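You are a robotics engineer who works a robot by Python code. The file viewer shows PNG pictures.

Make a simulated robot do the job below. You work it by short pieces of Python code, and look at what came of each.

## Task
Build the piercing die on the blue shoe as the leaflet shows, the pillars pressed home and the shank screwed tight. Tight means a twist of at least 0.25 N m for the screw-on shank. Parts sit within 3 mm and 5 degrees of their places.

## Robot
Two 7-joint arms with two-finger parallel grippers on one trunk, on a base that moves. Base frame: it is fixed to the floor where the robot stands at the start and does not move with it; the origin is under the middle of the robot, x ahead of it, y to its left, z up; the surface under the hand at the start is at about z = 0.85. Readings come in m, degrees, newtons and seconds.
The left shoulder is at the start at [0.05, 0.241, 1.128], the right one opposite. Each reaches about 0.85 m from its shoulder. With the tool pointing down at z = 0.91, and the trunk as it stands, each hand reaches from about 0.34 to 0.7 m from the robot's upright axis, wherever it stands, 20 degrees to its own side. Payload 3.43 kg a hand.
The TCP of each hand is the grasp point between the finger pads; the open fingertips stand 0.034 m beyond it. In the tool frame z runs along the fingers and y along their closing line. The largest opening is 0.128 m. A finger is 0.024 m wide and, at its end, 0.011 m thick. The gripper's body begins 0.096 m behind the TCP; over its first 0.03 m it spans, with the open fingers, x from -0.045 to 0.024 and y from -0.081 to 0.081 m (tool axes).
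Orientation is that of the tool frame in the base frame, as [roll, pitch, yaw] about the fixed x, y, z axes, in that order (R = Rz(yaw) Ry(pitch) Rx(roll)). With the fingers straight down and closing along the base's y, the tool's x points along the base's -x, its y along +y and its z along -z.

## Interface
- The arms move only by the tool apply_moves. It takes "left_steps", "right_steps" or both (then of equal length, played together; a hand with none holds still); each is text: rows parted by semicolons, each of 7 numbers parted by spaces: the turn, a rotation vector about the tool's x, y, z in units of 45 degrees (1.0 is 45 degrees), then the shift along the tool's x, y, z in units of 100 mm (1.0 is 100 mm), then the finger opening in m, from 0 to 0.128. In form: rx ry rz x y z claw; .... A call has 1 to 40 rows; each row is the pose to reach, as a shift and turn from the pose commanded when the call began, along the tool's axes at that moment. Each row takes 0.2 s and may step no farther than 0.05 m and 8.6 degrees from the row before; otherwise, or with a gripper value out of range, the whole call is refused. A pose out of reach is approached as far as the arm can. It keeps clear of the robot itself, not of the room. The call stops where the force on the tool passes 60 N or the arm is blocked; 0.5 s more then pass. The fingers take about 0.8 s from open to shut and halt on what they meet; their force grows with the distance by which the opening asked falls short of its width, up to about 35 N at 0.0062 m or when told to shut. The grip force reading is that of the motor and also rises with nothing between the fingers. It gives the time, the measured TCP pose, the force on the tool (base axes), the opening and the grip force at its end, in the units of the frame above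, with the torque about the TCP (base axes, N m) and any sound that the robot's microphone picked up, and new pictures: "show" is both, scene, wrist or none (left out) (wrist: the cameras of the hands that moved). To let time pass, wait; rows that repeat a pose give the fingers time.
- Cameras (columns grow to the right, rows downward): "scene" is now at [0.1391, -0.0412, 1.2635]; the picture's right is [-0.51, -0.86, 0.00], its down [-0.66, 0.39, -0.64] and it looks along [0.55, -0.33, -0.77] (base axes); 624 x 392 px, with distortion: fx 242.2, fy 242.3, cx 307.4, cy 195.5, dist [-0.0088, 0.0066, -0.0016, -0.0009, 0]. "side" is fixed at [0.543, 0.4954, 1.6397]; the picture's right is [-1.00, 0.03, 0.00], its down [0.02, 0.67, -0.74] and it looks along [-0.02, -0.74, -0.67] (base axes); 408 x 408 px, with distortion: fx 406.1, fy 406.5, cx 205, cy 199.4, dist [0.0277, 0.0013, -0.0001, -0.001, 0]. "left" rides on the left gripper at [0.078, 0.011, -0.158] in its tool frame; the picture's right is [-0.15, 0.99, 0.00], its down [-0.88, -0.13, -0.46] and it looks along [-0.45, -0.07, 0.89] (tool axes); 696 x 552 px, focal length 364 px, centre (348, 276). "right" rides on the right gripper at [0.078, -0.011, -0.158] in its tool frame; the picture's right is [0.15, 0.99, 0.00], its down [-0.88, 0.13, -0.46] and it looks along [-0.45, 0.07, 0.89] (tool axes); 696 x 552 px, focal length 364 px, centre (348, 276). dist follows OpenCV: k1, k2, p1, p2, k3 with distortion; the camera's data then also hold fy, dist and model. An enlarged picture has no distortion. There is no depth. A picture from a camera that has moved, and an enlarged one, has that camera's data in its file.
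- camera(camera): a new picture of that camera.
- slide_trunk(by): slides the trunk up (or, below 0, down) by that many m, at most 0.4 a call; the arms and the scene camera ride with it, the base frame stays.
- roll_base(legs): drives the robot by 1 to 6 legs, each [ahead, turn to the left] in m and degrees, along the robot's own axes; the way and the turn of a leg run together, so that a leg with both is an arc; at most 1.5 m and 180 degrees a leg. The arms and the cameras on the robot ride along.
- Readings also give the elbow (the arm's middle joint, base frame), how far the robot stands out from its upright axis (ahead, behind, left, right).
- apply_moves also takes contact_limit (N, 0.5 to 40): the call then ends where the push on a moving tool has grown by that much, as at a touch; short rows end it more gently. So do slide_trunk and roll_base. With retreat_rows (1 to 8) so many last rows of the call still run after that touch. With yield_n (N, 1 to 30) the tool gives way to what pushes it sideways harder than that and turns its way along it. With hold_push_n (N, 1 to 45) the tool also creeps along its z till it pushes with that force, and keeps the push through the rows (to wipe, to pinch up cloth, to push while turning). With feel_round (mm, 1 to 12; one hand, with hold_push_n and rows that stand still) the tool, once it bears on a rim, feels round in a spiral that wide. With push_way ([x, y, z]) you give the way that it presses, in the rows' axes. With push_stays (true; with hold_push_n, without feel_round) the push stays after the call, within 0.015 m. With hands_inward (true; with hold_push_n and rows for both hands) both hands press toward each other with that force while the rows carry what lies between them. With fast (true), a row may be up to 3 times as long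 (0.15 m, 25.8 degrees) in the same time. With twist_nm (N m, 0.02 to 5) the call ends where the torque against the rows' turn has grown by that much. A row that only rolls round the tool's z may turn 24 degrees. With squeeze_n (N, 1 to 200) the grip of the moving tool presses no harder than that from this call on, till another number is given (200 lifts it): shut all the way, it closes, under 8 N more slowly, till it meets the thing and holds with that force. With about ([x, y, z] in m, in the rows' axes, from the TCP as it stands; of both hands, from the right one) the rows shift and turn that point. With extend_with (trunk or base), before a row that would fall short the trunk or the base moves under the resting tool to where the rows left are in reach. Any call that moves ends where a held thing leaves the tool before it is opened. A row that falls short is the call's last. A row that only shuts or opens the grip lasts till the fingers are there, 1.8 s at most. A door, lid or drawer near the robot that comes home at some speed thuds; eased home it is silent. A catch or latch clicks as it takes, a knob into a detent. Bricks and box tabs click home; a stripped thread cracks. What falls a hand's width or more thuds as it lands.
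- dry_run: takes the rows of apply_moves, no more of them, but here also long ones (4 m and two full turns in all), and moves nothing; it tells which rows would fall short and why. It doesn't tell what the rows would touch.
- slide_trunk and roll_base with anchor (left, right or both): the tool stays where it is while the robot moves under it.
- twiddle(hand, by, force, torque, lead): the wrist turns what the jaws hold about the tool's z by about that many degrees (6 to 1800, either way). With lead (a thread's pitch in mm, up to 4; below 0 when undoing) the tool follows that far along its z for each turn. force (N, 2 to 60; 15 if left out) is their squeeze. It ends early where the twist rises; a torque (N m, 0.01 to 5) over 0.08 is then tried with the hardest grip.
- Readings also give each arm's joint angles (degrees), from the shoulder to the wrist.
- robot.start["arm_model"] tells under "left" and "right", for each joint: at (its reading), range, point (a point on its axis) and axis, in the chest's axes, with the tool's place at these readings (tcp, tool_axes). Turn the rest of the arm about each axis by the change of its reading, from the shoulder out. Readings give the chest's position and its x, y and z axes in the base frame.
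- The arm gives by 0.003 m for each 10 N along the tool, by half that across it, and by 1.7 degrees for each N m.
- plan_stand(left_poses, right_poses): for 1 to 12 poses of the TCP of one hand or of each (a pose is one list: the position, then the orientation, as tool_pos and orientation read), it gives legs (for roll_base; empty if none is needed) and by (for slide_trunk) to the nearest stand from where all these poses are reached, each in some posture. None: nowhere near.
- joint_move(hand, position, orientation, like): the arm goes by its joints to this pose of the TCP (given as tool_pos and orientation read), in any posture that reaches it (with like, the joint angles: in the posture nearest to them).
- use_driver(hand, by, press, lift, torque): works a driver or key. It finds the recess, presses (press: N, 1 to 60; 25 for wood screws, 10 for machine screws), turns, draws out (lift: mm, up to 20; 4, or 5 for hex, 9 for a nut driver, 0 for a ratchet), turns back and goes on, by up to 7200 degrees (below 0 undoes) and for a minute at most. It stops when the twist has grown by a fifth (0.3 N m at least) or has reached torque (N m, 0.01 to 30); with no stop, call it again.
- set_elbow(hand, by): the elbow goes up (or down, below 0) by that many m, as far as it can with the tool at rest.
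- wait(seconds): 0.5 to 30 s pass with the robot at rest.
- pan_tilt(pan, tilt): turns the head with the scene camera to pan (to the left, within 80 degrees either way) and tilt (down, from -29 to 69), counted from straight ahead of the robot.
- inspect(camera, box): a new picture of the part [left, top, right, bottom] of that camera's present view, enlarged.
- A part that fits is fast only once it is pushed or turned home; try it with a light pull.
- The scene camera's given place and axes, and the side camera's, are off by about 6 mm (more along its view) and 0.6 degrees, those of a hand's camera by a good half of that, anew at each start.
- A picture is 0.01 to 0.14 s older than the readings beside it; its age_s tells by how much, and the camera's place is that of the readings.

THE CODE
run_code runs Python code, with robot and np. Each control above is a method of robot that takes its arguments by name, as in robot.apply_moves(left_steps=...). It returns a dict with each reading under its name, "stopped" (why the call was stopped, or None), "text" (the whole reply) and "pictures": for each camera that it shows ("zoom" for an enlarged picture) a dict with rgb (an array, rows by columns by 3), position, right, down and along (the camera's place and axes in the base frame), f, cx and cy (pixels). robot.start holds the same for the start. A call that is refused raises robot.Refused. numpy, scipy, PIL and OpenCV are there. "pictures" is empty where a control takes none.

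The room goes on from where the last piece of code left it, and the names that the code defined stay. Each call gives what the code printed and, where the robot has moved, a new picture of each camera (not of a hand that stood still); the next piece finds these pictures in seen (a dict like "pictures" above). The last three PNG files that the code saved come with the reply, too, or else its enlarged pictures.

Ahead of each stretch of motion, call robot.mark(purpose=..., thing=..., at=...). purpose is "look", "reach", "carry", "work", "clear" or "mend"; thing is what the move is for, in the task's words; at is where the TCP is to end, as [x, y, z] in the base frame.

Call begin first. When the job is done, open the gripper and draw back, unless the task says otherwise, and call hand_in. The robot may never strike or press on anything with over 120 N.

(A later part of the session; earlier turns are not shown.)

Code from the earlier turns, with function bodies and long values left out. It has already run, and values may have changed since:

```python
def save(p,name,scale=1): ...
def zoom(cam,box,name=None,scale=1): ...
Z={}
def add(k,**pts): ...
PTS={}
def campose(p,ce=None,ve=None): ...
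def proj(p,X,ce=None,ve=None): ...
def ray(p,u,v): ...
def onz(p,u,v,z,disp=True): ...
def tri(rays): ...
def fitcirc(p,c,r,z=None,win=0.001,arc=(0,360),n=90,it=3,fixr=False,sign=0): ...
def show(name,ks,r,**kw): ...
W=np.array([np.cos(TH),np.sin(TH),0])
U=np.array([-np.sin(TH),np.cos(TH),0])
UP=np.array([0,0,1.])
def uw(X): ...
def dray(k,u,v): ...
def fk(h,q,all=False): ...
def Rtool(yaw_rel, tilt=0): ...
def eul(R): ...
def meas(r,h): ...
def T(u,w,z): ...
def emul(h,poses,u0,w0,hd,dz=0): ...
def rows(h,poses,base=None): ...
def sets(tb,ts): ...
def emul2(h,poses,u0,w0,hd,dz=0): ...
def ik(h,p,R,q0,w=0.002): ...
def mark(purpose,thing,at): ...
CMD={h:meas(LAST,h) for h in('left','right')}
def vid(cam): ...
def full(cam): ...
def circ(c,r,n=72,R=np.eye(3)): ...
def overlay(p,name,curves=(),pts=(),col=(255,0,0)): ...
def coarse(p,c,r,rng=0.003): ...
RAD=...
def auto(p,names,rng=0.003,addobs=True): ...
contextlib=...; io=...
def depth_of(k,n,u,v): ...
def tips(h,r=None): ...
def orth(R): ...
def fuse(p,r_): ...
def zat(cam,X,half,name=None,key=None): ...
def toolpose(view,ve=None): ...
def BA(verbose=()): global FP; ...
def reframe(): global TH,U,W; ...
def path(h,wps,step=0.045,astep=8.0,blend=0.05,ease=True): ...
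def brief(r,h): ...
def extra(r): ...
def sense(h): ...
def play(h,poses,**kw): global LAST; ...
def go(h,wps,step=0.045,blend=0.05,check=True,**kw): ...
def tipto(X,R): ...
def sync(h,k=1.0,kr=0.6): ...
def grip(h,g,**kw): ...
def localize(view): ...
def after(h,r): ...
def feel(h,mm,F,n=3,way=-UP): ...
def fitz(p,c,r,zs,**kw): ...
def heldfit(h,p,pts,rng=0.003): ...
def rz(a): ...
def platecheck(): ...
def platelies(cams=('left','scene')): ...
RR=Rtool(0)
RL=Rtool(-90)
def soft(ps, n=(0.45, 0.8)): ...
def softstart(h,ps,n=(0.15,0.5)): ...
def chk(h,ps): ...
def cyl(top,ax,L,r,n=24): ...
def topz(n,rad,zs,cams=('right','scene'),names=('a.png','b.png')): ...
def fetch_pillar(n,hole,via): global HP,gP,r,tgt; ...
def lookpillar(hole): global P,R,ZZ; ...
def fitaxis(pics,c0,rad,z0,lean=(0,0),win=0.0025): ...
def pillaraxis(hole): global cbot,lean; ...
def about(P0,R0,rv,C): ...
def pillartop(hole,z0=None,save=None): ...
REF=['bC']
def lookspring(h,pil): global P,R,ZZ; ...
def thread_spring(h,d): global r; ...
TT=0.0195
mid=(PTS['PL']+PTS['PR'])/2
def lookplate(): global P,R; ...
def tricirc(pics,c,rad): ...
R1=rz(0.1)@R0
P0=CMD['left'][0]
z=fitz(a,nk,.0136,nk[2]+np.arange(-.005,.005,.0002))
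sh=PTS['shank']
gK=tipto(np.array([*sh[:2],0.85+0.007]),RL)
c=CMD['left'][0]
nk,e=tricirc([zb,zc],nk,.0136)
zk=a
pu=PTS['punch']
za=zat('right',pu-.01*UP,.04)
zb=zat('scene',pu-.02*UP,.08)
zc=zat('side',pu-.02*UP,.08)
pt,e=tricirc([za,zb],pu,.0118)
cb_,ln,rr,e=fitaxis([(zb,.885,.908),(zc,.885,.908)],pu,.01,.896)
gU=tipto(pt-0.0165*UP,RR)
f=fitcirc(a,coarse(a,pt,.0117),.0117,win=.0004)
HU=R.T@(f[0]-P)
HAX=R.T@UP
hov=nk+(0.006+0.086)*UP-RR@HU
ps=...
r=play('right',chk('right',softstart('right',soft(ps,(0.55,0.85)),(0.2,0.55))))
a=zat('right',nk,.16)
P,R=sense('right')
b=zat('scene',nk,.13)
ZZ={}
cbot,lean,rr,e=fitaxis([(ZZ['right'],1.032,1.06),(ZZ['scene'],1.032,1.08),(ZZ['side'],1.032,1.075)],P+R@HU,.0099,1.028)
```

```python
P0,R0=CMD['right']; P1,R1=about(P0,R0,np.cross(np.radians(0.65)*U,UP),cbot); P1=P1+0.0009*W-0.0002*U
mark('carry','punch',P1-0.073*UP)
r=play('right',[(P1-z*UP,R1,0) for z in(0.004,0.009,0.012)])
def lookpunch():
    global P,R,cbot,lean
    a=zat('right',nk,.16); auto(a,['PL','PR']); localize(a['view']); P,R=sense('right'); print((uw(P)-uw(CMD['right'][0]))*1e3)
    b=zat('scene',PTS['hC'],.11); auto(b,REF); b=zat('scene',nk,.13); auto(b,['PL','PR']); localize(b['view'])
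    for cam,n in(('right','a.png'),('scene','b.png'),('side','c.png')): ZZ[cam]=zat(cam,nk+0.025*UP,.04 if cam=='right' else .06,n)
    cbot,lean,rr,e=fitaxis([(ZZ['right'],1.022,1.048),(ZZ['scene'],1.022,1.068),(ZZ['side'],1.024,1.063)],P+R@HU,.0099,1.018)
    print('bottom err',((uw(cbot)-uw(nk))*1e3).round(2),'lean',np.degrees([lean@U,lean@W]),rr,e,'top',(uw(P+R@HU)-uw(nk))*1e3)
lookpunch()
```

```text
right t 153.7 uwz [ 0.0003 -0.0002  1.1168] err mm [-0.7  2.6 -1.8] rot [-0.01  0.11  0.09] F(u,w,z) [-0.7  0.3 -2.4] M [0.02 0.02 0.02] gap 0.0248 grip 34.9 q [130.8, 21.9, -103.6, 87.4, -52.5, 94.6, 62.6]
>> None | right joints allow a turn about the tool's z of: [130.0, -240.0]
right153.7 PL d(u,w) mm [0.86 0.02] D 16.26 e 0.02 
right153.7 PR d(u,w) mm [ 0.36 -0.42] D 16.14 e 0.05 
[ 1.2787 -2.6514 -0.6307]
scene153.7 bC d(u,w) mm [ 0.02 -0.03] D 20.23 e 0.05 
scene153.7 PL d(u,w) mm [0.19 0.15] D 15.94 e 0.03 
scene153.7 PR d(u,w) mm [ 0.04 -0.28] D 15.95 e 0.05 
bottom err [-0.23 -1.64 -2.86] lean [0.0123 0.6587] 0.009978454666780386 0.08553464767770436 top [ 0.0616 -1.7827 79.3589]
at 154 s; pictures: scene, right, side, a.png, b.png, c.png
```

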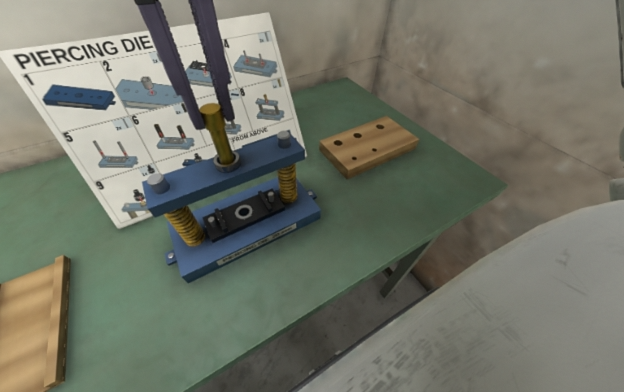

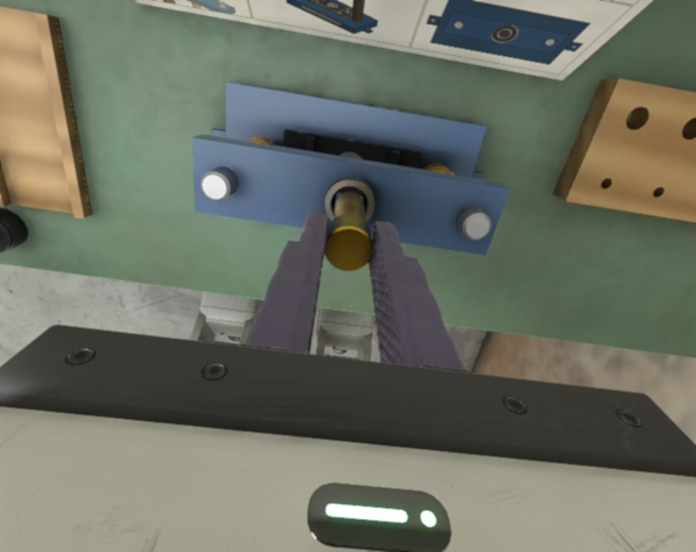

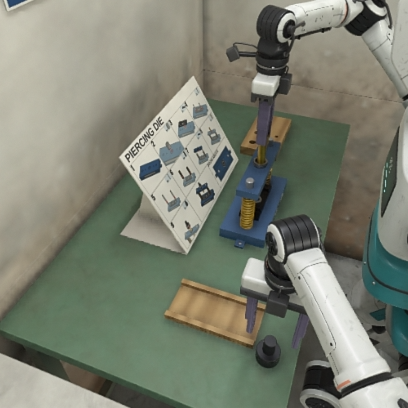

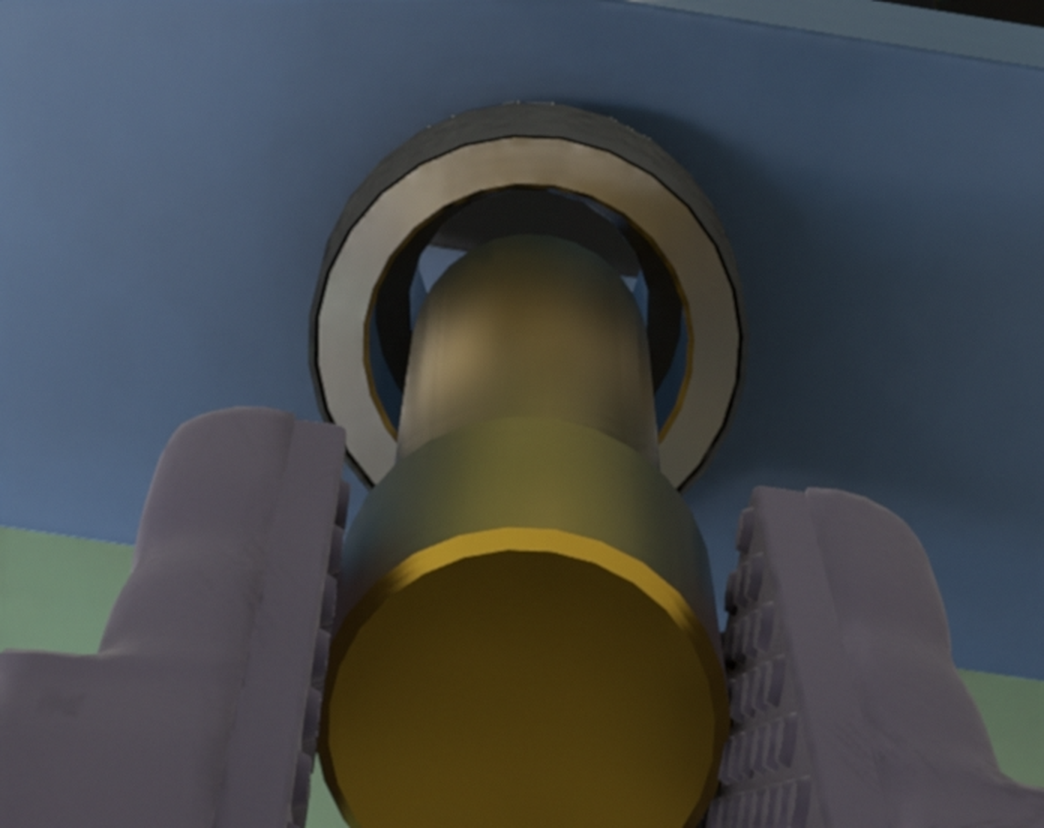

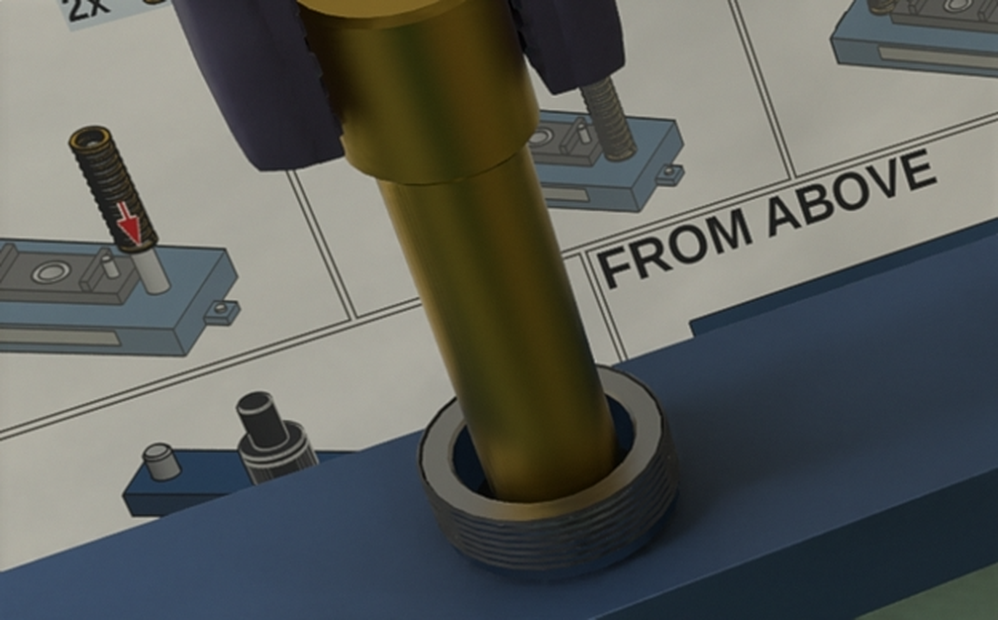

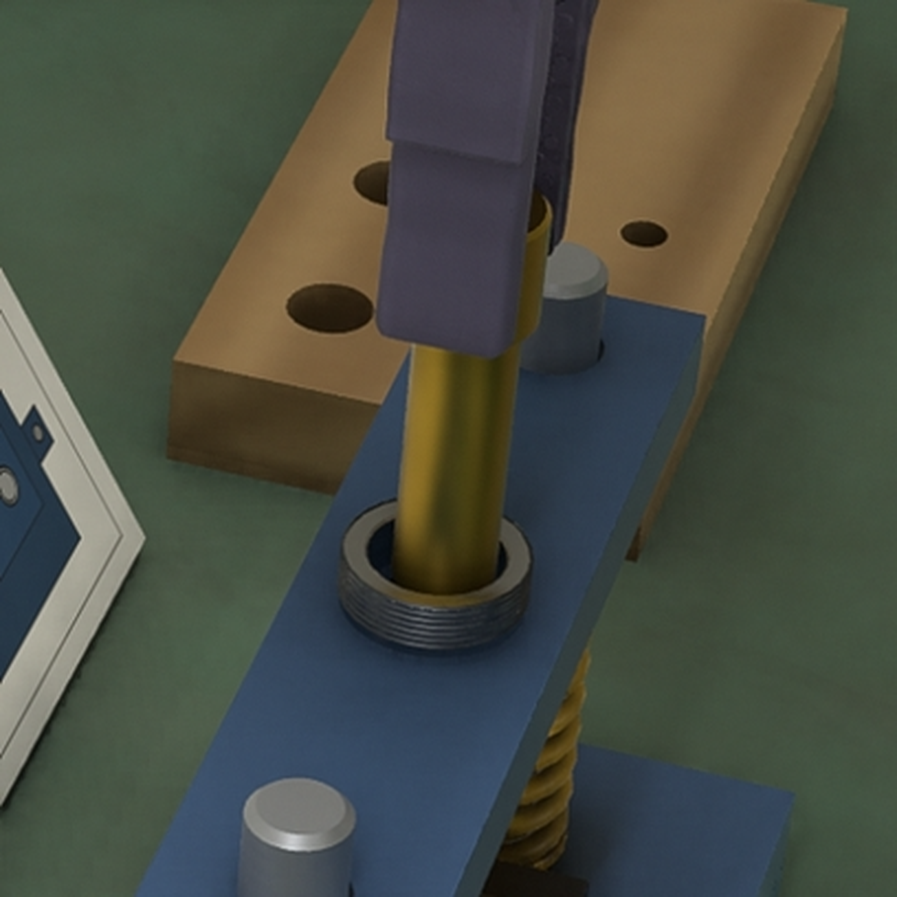

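```python
P0,R0=CMD['right']; P1=P0+0.0015*W+0.0002*U; dz=P[2]-0.034-nk[2]-0.002
mark('carry','punch',P-dz*UP)
r=play('right',[(P1-z*UP,R0,0) for z in(0.002,0.004,0.007,0.010,0.014,0.019,0.024,0.029,0.034,0.039,0.044,0.049,0.054,dz)],contact_limit=8); after('right',r)
a=zat('right',nk,.16); auto(a,['PL','PR']); localize(a['view']); P,R=sense('right'); print('top',(uw(P+R@HU)-uw(nk))*1e3)
zat('scene',nk,.1,'a.png');zat('side',nk,.07,'b.png')
```

```text
right t 157.0 uwz [-0.0005  0.0002  1.0566] err mm [-2.1  2.1 -0.9] rot [-0.01  0.11  0.09] F(u,w,z) [ 1.5 -2.1 -0.6] M [ 0.12  0.05 -0.01] gap 0.0248 grip 35.4 q [126.1, 23.7, -106.1, 94.3, -57.1, 87.3, 65.3]
>> None | right joints allow a turn about the tool's z of: [130.0, -240.0]
right157.0 PL d(u,w) mm [-0.13 -0.31] D 16.20 e 0.05 
right157.0 PR d(u,w) mm [-0.43 -0.73] D 16.23 e 0.11 
top [-0.1323  0.0408 18.385 ]
at 157 s; pictures: scene, right, side, a.png, b.png
```

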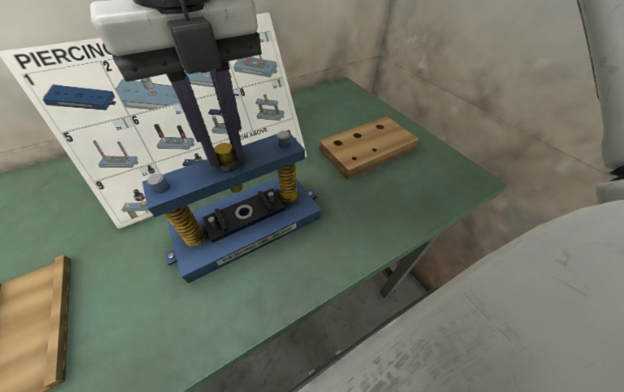

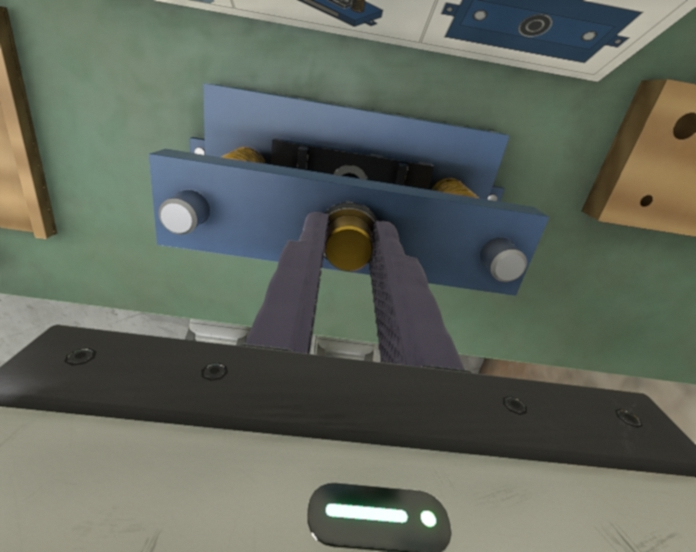

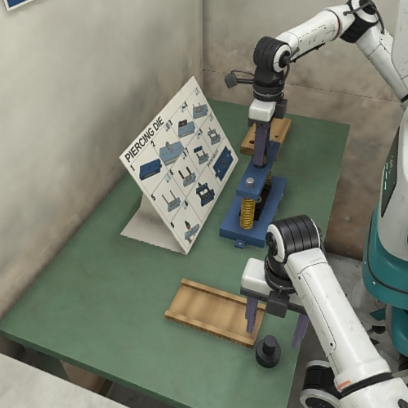

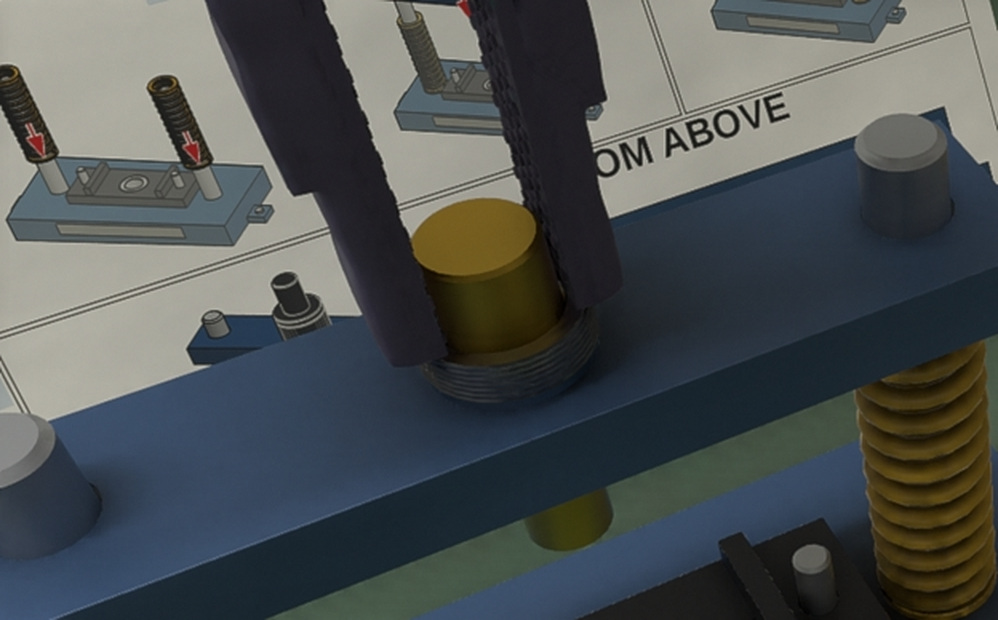

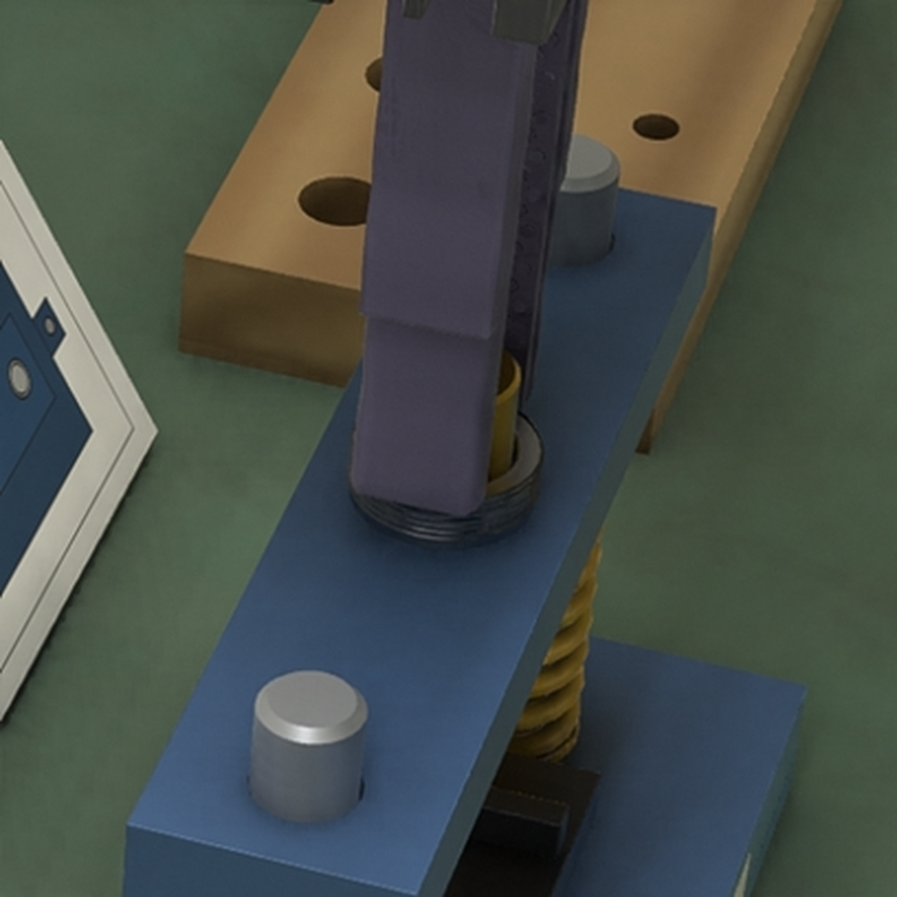

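```python
mark('clear','punch',T(-.32,-.03,1.09)); r=grip('right',0.045)
b=zat('scene',PTS['hC'],.11); auto(b,REF); b=zat('scene',nk,.13); auto(b,['PL','PR']); localize(b['view'])
b=zat('scene',nk+.01*UP,.04); z=fitz(b,nk,.0117,nk[2]+np.arange(.005,.022,.0002)); print('punch top over neck',(z-nk[2])*1e3); overlay(b,'a.png',[circ([*nk[:2],z],.0117,24)])
if z-nk[2]<0.0135:
    ZPU=z; sync('right'); c=CMD['right'][0]
    r=go('right',[(c+0.045*UP,RR,0.045),(T(-.32,-.03,1.09),RR,0.045)],blend=0.03)
sh=PTS['shank']; za=zat('left',sh-.02*UP,.05); zc=zat('side',sh-.02*UP,.06)
st,e=tricirc([za,zc,Z['sc_shank'],Z['l_shank']],sh,.0115); print(uw(st),uw(sh),e)
s2_,e=tricirc([za,Z['sc_shank'],Z['l_shank']],np.array([*sh[:2],.8795]),.0228); print(uw(s2_),e)
overlay(zc,'b.png',[circ(st,.0115,24),circ(s2_,.0228,24),circ([*st[:2],.85],.024,24)])
a=zat('left',sh-.04*UP,.12); print('tray corner',uw(onz(zk,207,358,.8655)),uw(onz(zk,187,248,.8655)))
P,R=sense('left'); print((uw(P)-uw(CMD['left'][0]))*1e3)
```

```text
right t 157.8 uwz [-0.0014  0.0022  1.0567] err mm [-0.6  0.5 -0.8] rot [-0.05  0.02  0.09] F(u,w,z) [-0.1 -0.1 -0.6] M [-0.02 -0.01  0.03] gap 0.0447 grip 0.1 q [126.0, 23.7, -106.2, 94.1, -57.2, 87.4, 65.2]
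>> None | left_mean force: [0.1, 0.1, 0.15] | right_mean force: [-0.9, 0.82, -0.7] | right joints allow a turn about the tool's z of: [130.0, -240.0]
scene157.8 bC d(u,w) mm [0.09 0.06] D 20.24 e 0.05 
scene157.8 PL d(u,w) mm [0.23 0.27] D 15.95 e 0.03 
scene157.8 PR d(u,w) mm [ 0.07 -0.16] D 15.92 e 0.07 
punch top over neck 12.599999999999945
sync [-1.1  0.5 -0.8] [-0.03  0.05  0.18]
right t 160.2 uwz [-0.3198 -0.029   1.0925] err mm [ 1.  -0.2  2.5] rot [ 0.   -0.    0.19] F(u,w,z) [-0.2  0.1  0.4] M [-0.01 -0.04 -0.02] gap 0.0447 grip 0.0 q [136.5, 68.3, -110.6, 97.7, -70.1, 110.4, 30.1]
>> None | right joints allow a turn about the tool's z of: [140.0, -200.0]
[ 0.4051 -0.1418  0.9137] [ 0.4056 -0.1422  0.9134] [0.11, 0.28, 0.43, 0.19]
[ 0.4052 -0.1419  0.8787] [0.18, 0.29, 0.17]
tray corner [ 0.4004 -0.1095  0.8655] [ 0.3891 -0.11    0.8655]
[ 0.6704 -1.3392  0.469 ]
at 160 s; pictures: scene, right, side, a.png, b.png
```

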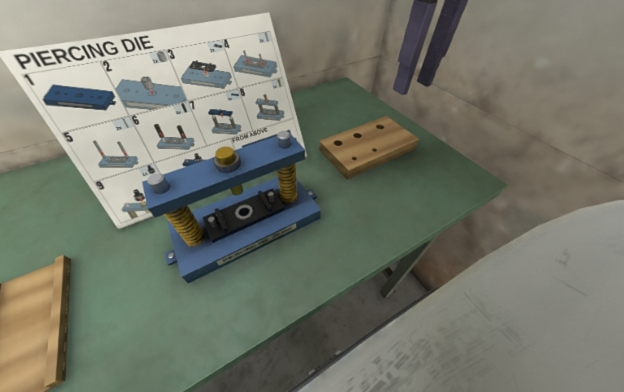

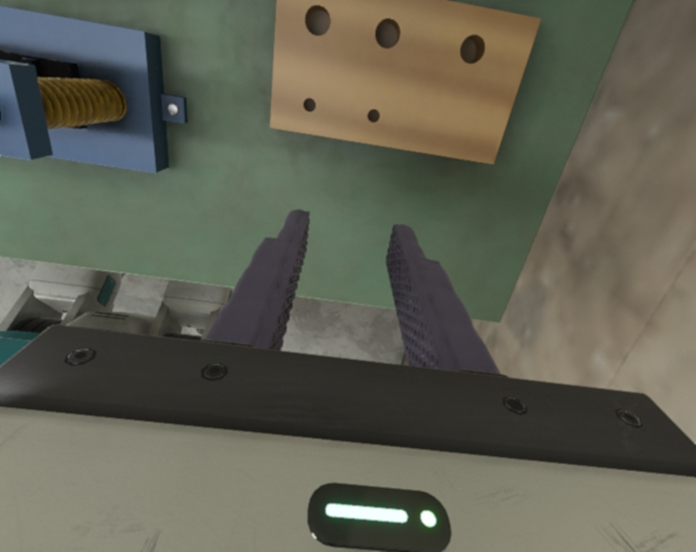

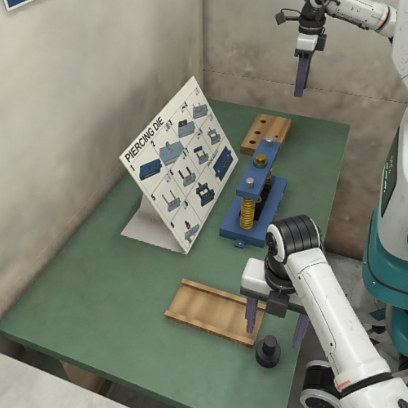

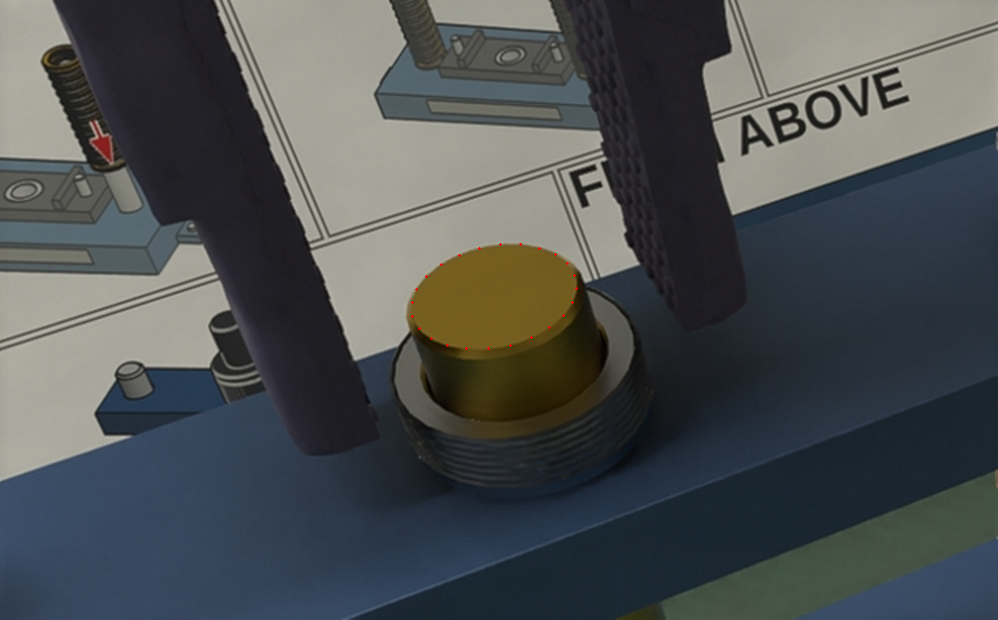

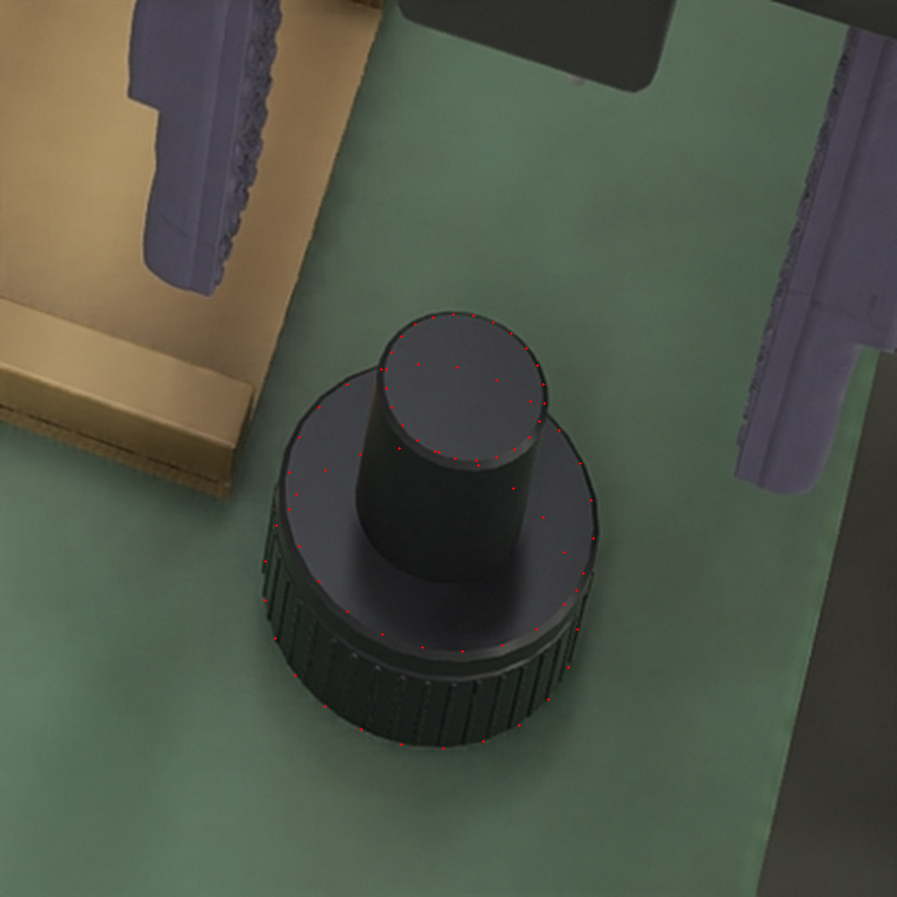

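```python
f=fitcirc(za,coarse(za,st,.0115),.0115,win=.0004); P,R=sense('left'); Pact=P+(st-f[0]); print((uw(Pact)-uw(CMD['left'][0]))*1e3)
CMD['left']=(CMD['left'][0]+0.5*(Pact-CMD['left'][0])*[1,1,0],CMD['left'][1])
RK=Rtool(-35); gK=tipto(np.array([*st[:2],0.8575]),RK)
mark('reach','shank',gK)
ps=soft(path('left',[(gK+0.025*UP,RK,0.066),(gK,RK,0.064)],step=0.02,blend=0.0),(0.6,))
r=play('left',chk('left',ps))
a=zat('left',st,.04); f=fitcirc(a,coarse(a,st,.0115),.0115,win=.0004); P,R=sense('left'); print('shank in tool',R.T@(f[0]-P)*1e3,f[1:],R.T@UP)
zat('side',st-.03*UP,.08,'a.png')
```

```text
[ 0.6344 -1.4438  0.469 ]
left t 162.9 uwz [ 0.4053 -0.1406  0.8911] err mm [ 1.2 -0.3 -0.4] rot [-0.11  0.17 -0.01] F(u,w,z) [ 0.3 -0.7 -0.6] M [ 0.    0.01 -0.02] gap 0.0643 grip 0.0 q [109.7, 86.6, -110.1, 138.2, -89.3, 88.8, 16.1]
>> None | left joints allow a turn about the tool's z of: [180.0, -150.0]
shank in tool [ -0.185   -0.1272 -22.834 ] (np.float64(0.01163475152403144), np.float64(0.09563651140854015)) [-0.0002  0.0034 -1.    ]
at 163 s; pictures: scene, left, side, a.png
```

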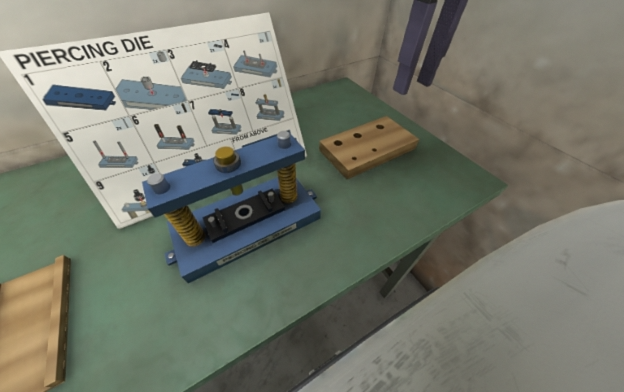

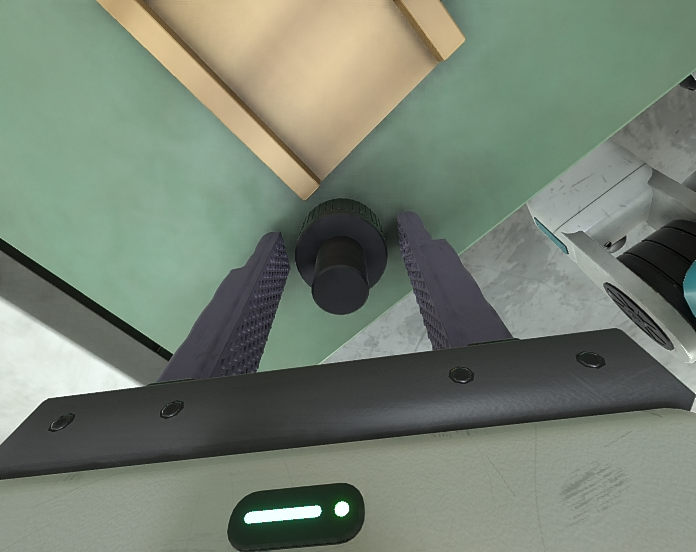

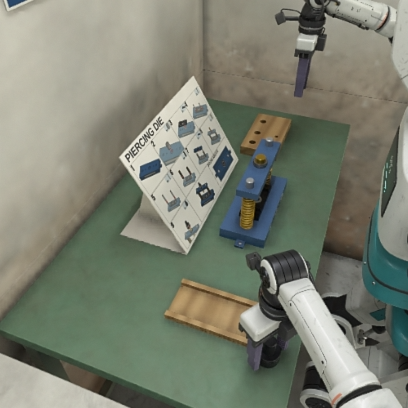

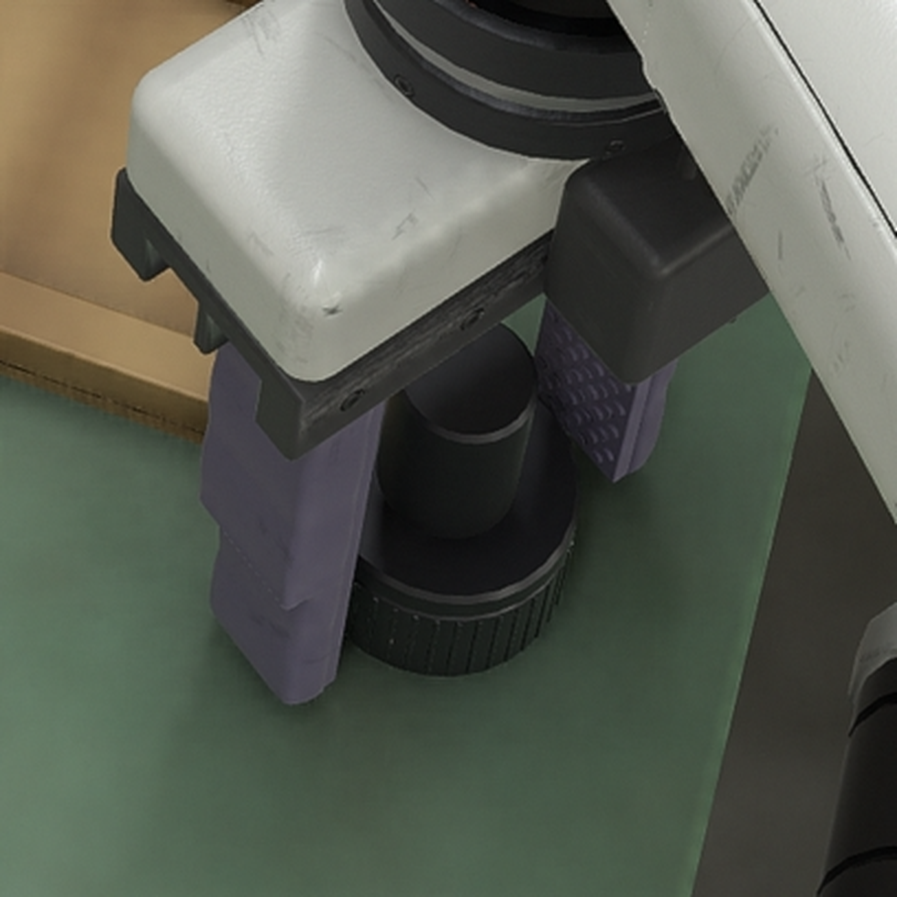

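```python
r=grip('left',0); assert 0.044<r['left_finger_gap']<0.05
a=zat('left',st,.04); f=fitcirc(a,coarse(a,st,.0115),.0115,win=.0004); P,R=sense('left'); HK=R.T@(f[0]-P); HAX=R.T@UP; LK=st[2]-0.8503; print(HK,HAX,LK)
RN=Rtool(0); hov=np.array([*nk[:2],ZPU+0.005+LK])-RN@HK
mark('carry','shank',hov)
ps=path('left',[(gK+0.09*UP,RK,0),(T(.22,-.05,hov[2]+0.02),Rtool(-18),0),(hov+0.02*UP,RN,0),(hov,RN,0)],step=0.036,blend=0.05)
r=play('left',chk('left',softstart('left',soft(ps,(0.55,0.85)),(0.2,0.55)))); after('left',r)
def lookshank(save=True,refs=('PL','PR')):
    global P,R,top
    a=zat('left',nk,.16)
    b=zat('scene',PTS['hC'],.11); b2=zat('scene',nk,.13)
    with contextlib.redirect_stdout(io.StringIO()): auto(a,list(refs)); auto(b,REF); auto(b2,['PL','PR'])
    localize(a['view']); localize(b['view']); P,R=sense('left'); top=P+R@HK; ax=R@HAX
    print('tool-cmd',((uw(P)-uw(CMD['left'][0]))*1e3).round(2),'bottom by model',((uw(top-LK*ax)-uw(nk))*1e3).round(2),'lean',np.degrees([ax@U,ax@W]).round(2))
    for cam,n in(('left','a.png'),('scene','b.png'),('side','c.png')):
        zz=zat(cam,top-0.035*UP,.045 if cam=='left' else .07); ZZ[cam]=zz
        if save and cam!='side': overlay(zz,n,[circ(top,.0115,24)]+cyl(top-.035*ax,ax,LK-.035,.0235)+[circ(nk,.0175,24)])
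    t,e=tricirc([ZZ['left'],ZZ['scene']],top,.0115); print('top tri',((uw(t)-uw(nk))*1e3).round(2),'=> bottom z over neck %.2f'%((t[2]-LK-nk[2])*1e3),e); return t
t=lookshank()
```

```text
left t 164.3 uwz [ 0.4053 -0.1405  0.891 ] err mm [ 1.3 -0.3 -0.5] rot [-0.11  0.17 -0.01] F(u,w,z) [-0.   0.4  0.7] M [ 0.03 -0.02 -0.03] gap 0.0474 grip 35.0 q [109.7, 86.6, -110.1, 138.2, -89.4, 88.8, 16.1]
>> None | left_mean force: [-0.05, -0.33, -0.16] | right_mean force: [-0.07, 0.19, 0.06] | left joints allow a turn about the tool's z of: [180.0, -150.0]
[-0.0001 -0.     -0.0229] [-0.0002  0.0032 -1.    ] 0.06337364169922033
left t 169.0 uwz [0.0004 0.0011 1.0785] err mm [ 1.3  0.2 -0.4] rot [-0.01  0.22 -0.11] F(u,w,z) [ 0.5  0.7 -3.5] M [0.   0.01 0.04] gap 0.0474 grip 35.5 q [123.9, -4.6, -101.3, 67.5, -53.5, 91.1, 68.7]
>> None | left joints allow a turn about the tool's z of: [250.0, -120.0]
tool-cmd [ 1.01 -0.07 -0.68] bottom by model [ 1.11 -0.17 16.92] lean [-0.03  0.15]
top tri [ 1.16 -0.12 80.05] => bottom z over neck 16.67 [0.08, 0.08]
at 169 s; pictures: scene, left, side, a.png, b.png
```

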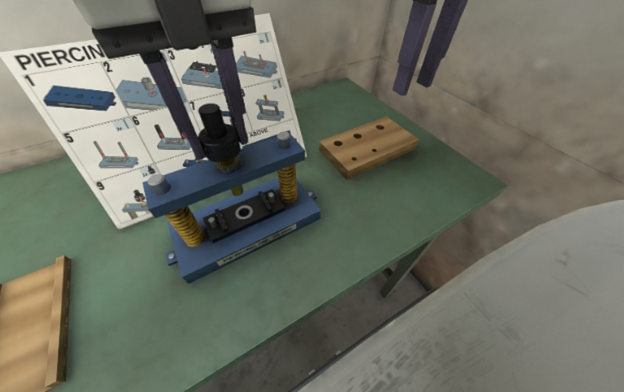

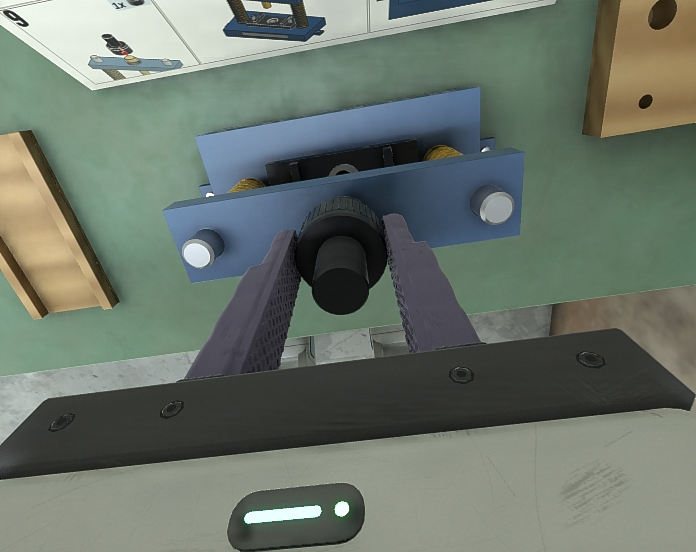

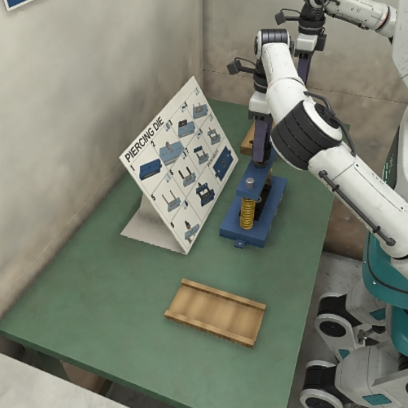

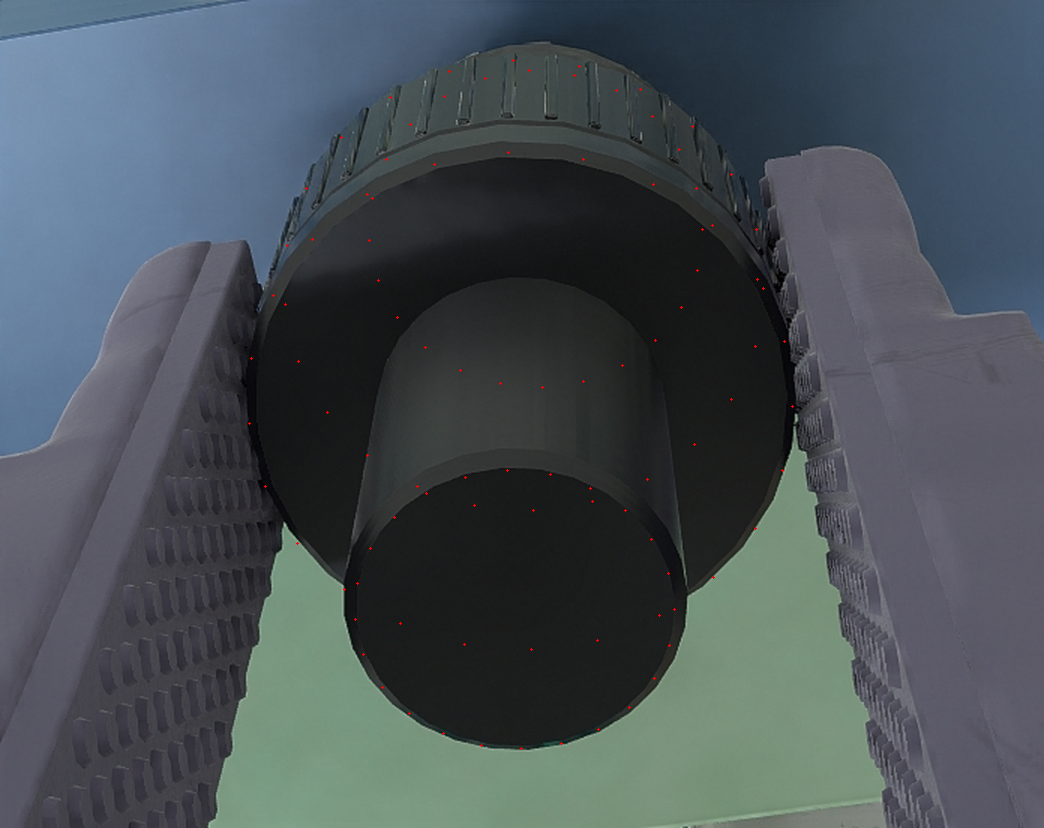

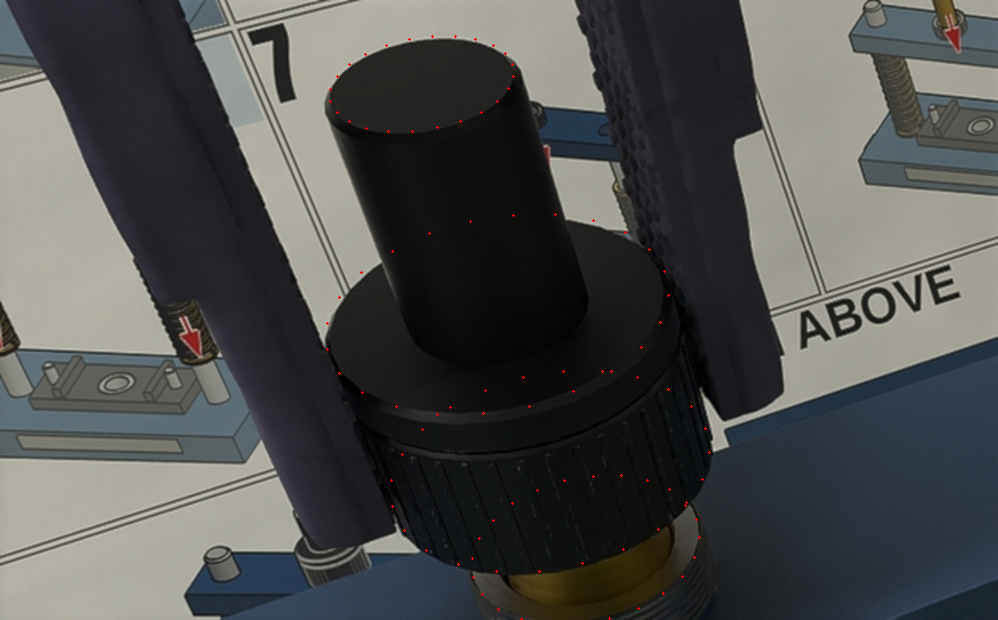

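```python
P0,R0=CMD['left']; P1=P0-0.0009*U+0.0001*W
mark('carry','shank',P1-0.02*UP)
r=play('left',chk('left',[(P1-z*1e-3*UP,R0,0) for z in(4,8,12,15,17,19,21,23,25,27,29)]),contact_limit=7); after('left',r); CMD['left']=(CMD['left'][0],R0)
t=lookshank()
```

```text
left t 171.4 uwz [-0.0016  0.0004  1.0594] err mm [ 0.1 -0.5  9.5] rot [ 0.08  0.18 -0.11] F(u,w,z) [ 1.  -2.7 -2.3] M [0.05 0.01 0.01] gap 0.0474 grip 34.5 q [123.3, -4.7, -103.4, 69.3, -53.2, 88.3, 69.0]
>> stopped in row 9 (left hand): the force on the tool changed by as much as was asked; the commanded pose now lies on the row's line, as far along as the tool got | left joints allow a turn about the tool's z of: [250.0, -120.0] | stopped in row 9 (left hand): the force on the tool changed by as much as was asked; the commanded pose now lies on the row's line, as far along as the tool got
tool-cmd [ 0.42 -0.74 -0.08] bottom by model [-0.13 -0.06 -2.48] lean [-0.15  0.26]
top tri [-0.08 -0.02 60.39] => bottom z over neck -2.98 [0.14, 0.14]
at 171 s; pictures: scene, left, side, a.png, b.png
```

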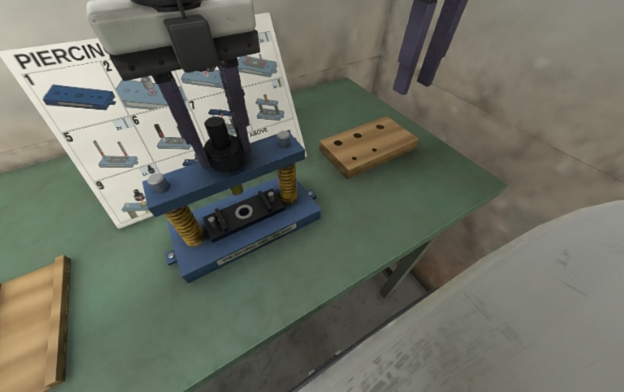

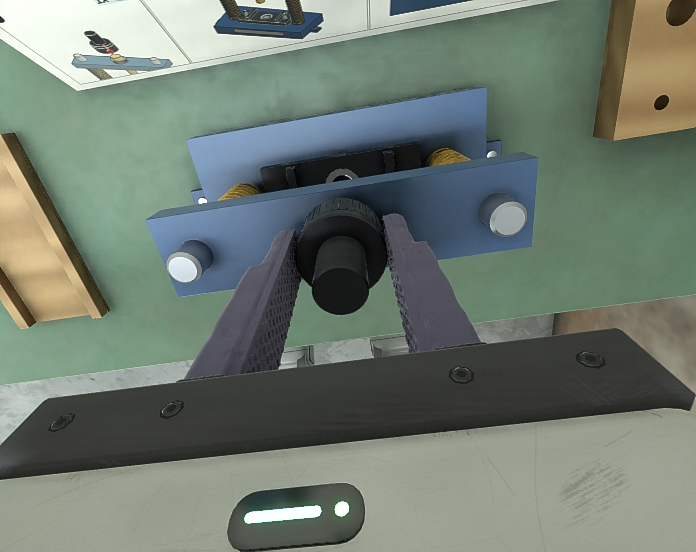

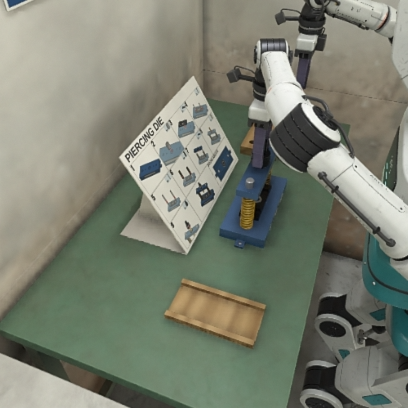

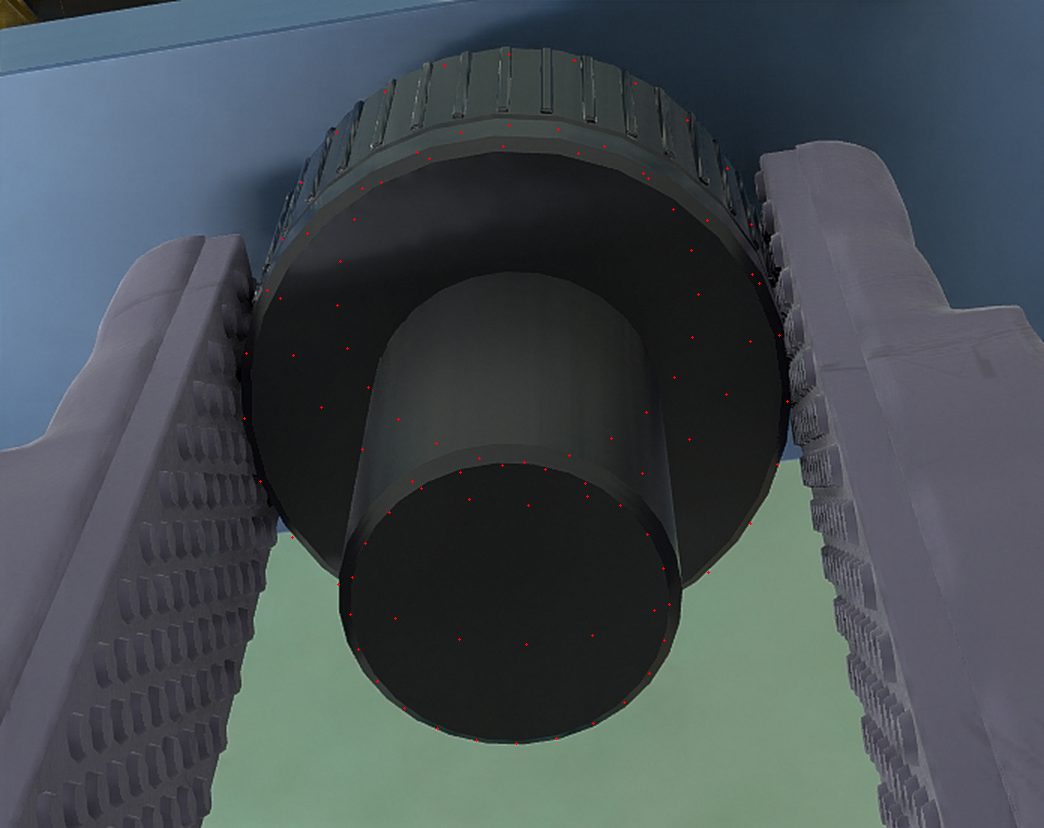

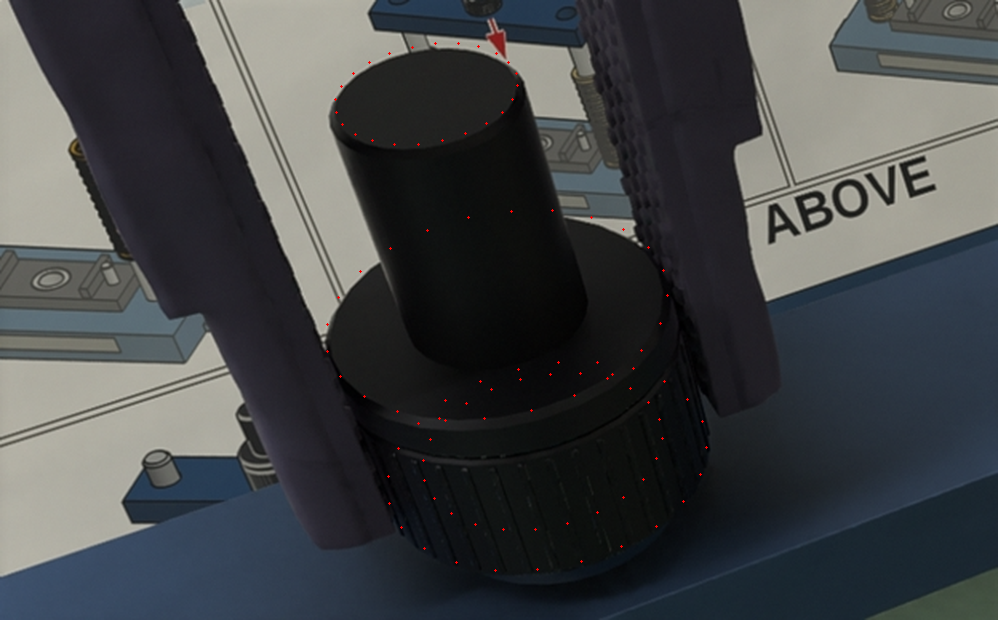

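```python
def roll(h,deg,g,n=None,**kw):
    P0,R0=CMD[h]; n=n or int(np.ceil(abs(deg)/23.))
    return play(h,[(P0,R0@rz(deg*(i+1)/n),g) for i in range(n)],**kw)
mark('work','shank',CMD['left'][0]-0.001*UP)
r=roll('left',228,0,12,hold_push_n=4,twist_nm=0.35)
t=lookshank()
```

```text
left t 174.3 uwz [-0.0004  0.0006  1.0587] err mm [ 0.   0.6 -0.2] rot [ 0.06  0.13 -0.01] F(u,w,z) [ 4.  -2.2 -0.7] M [ 0.02 -0.03  0.01] gap 0.0474 grip 34.8 q [106.5, -4.4, -79.7, 69.3, -77.2, 104.0, -151.6]
>> None | left joints allow a turn about the tool's z of: [20.0, -340.0]
tool-cmd [ 0.73 -0.6  -0.83] bottom by model [-0.24  0.19 -3.24] lean [0.1  0.33]
top tri [-0.09  0.52 59.66] => bottom z over neck -3.71 [0.09, 0.09]
at 174 s; pictures: scene, left, side, a.png, b.png
```

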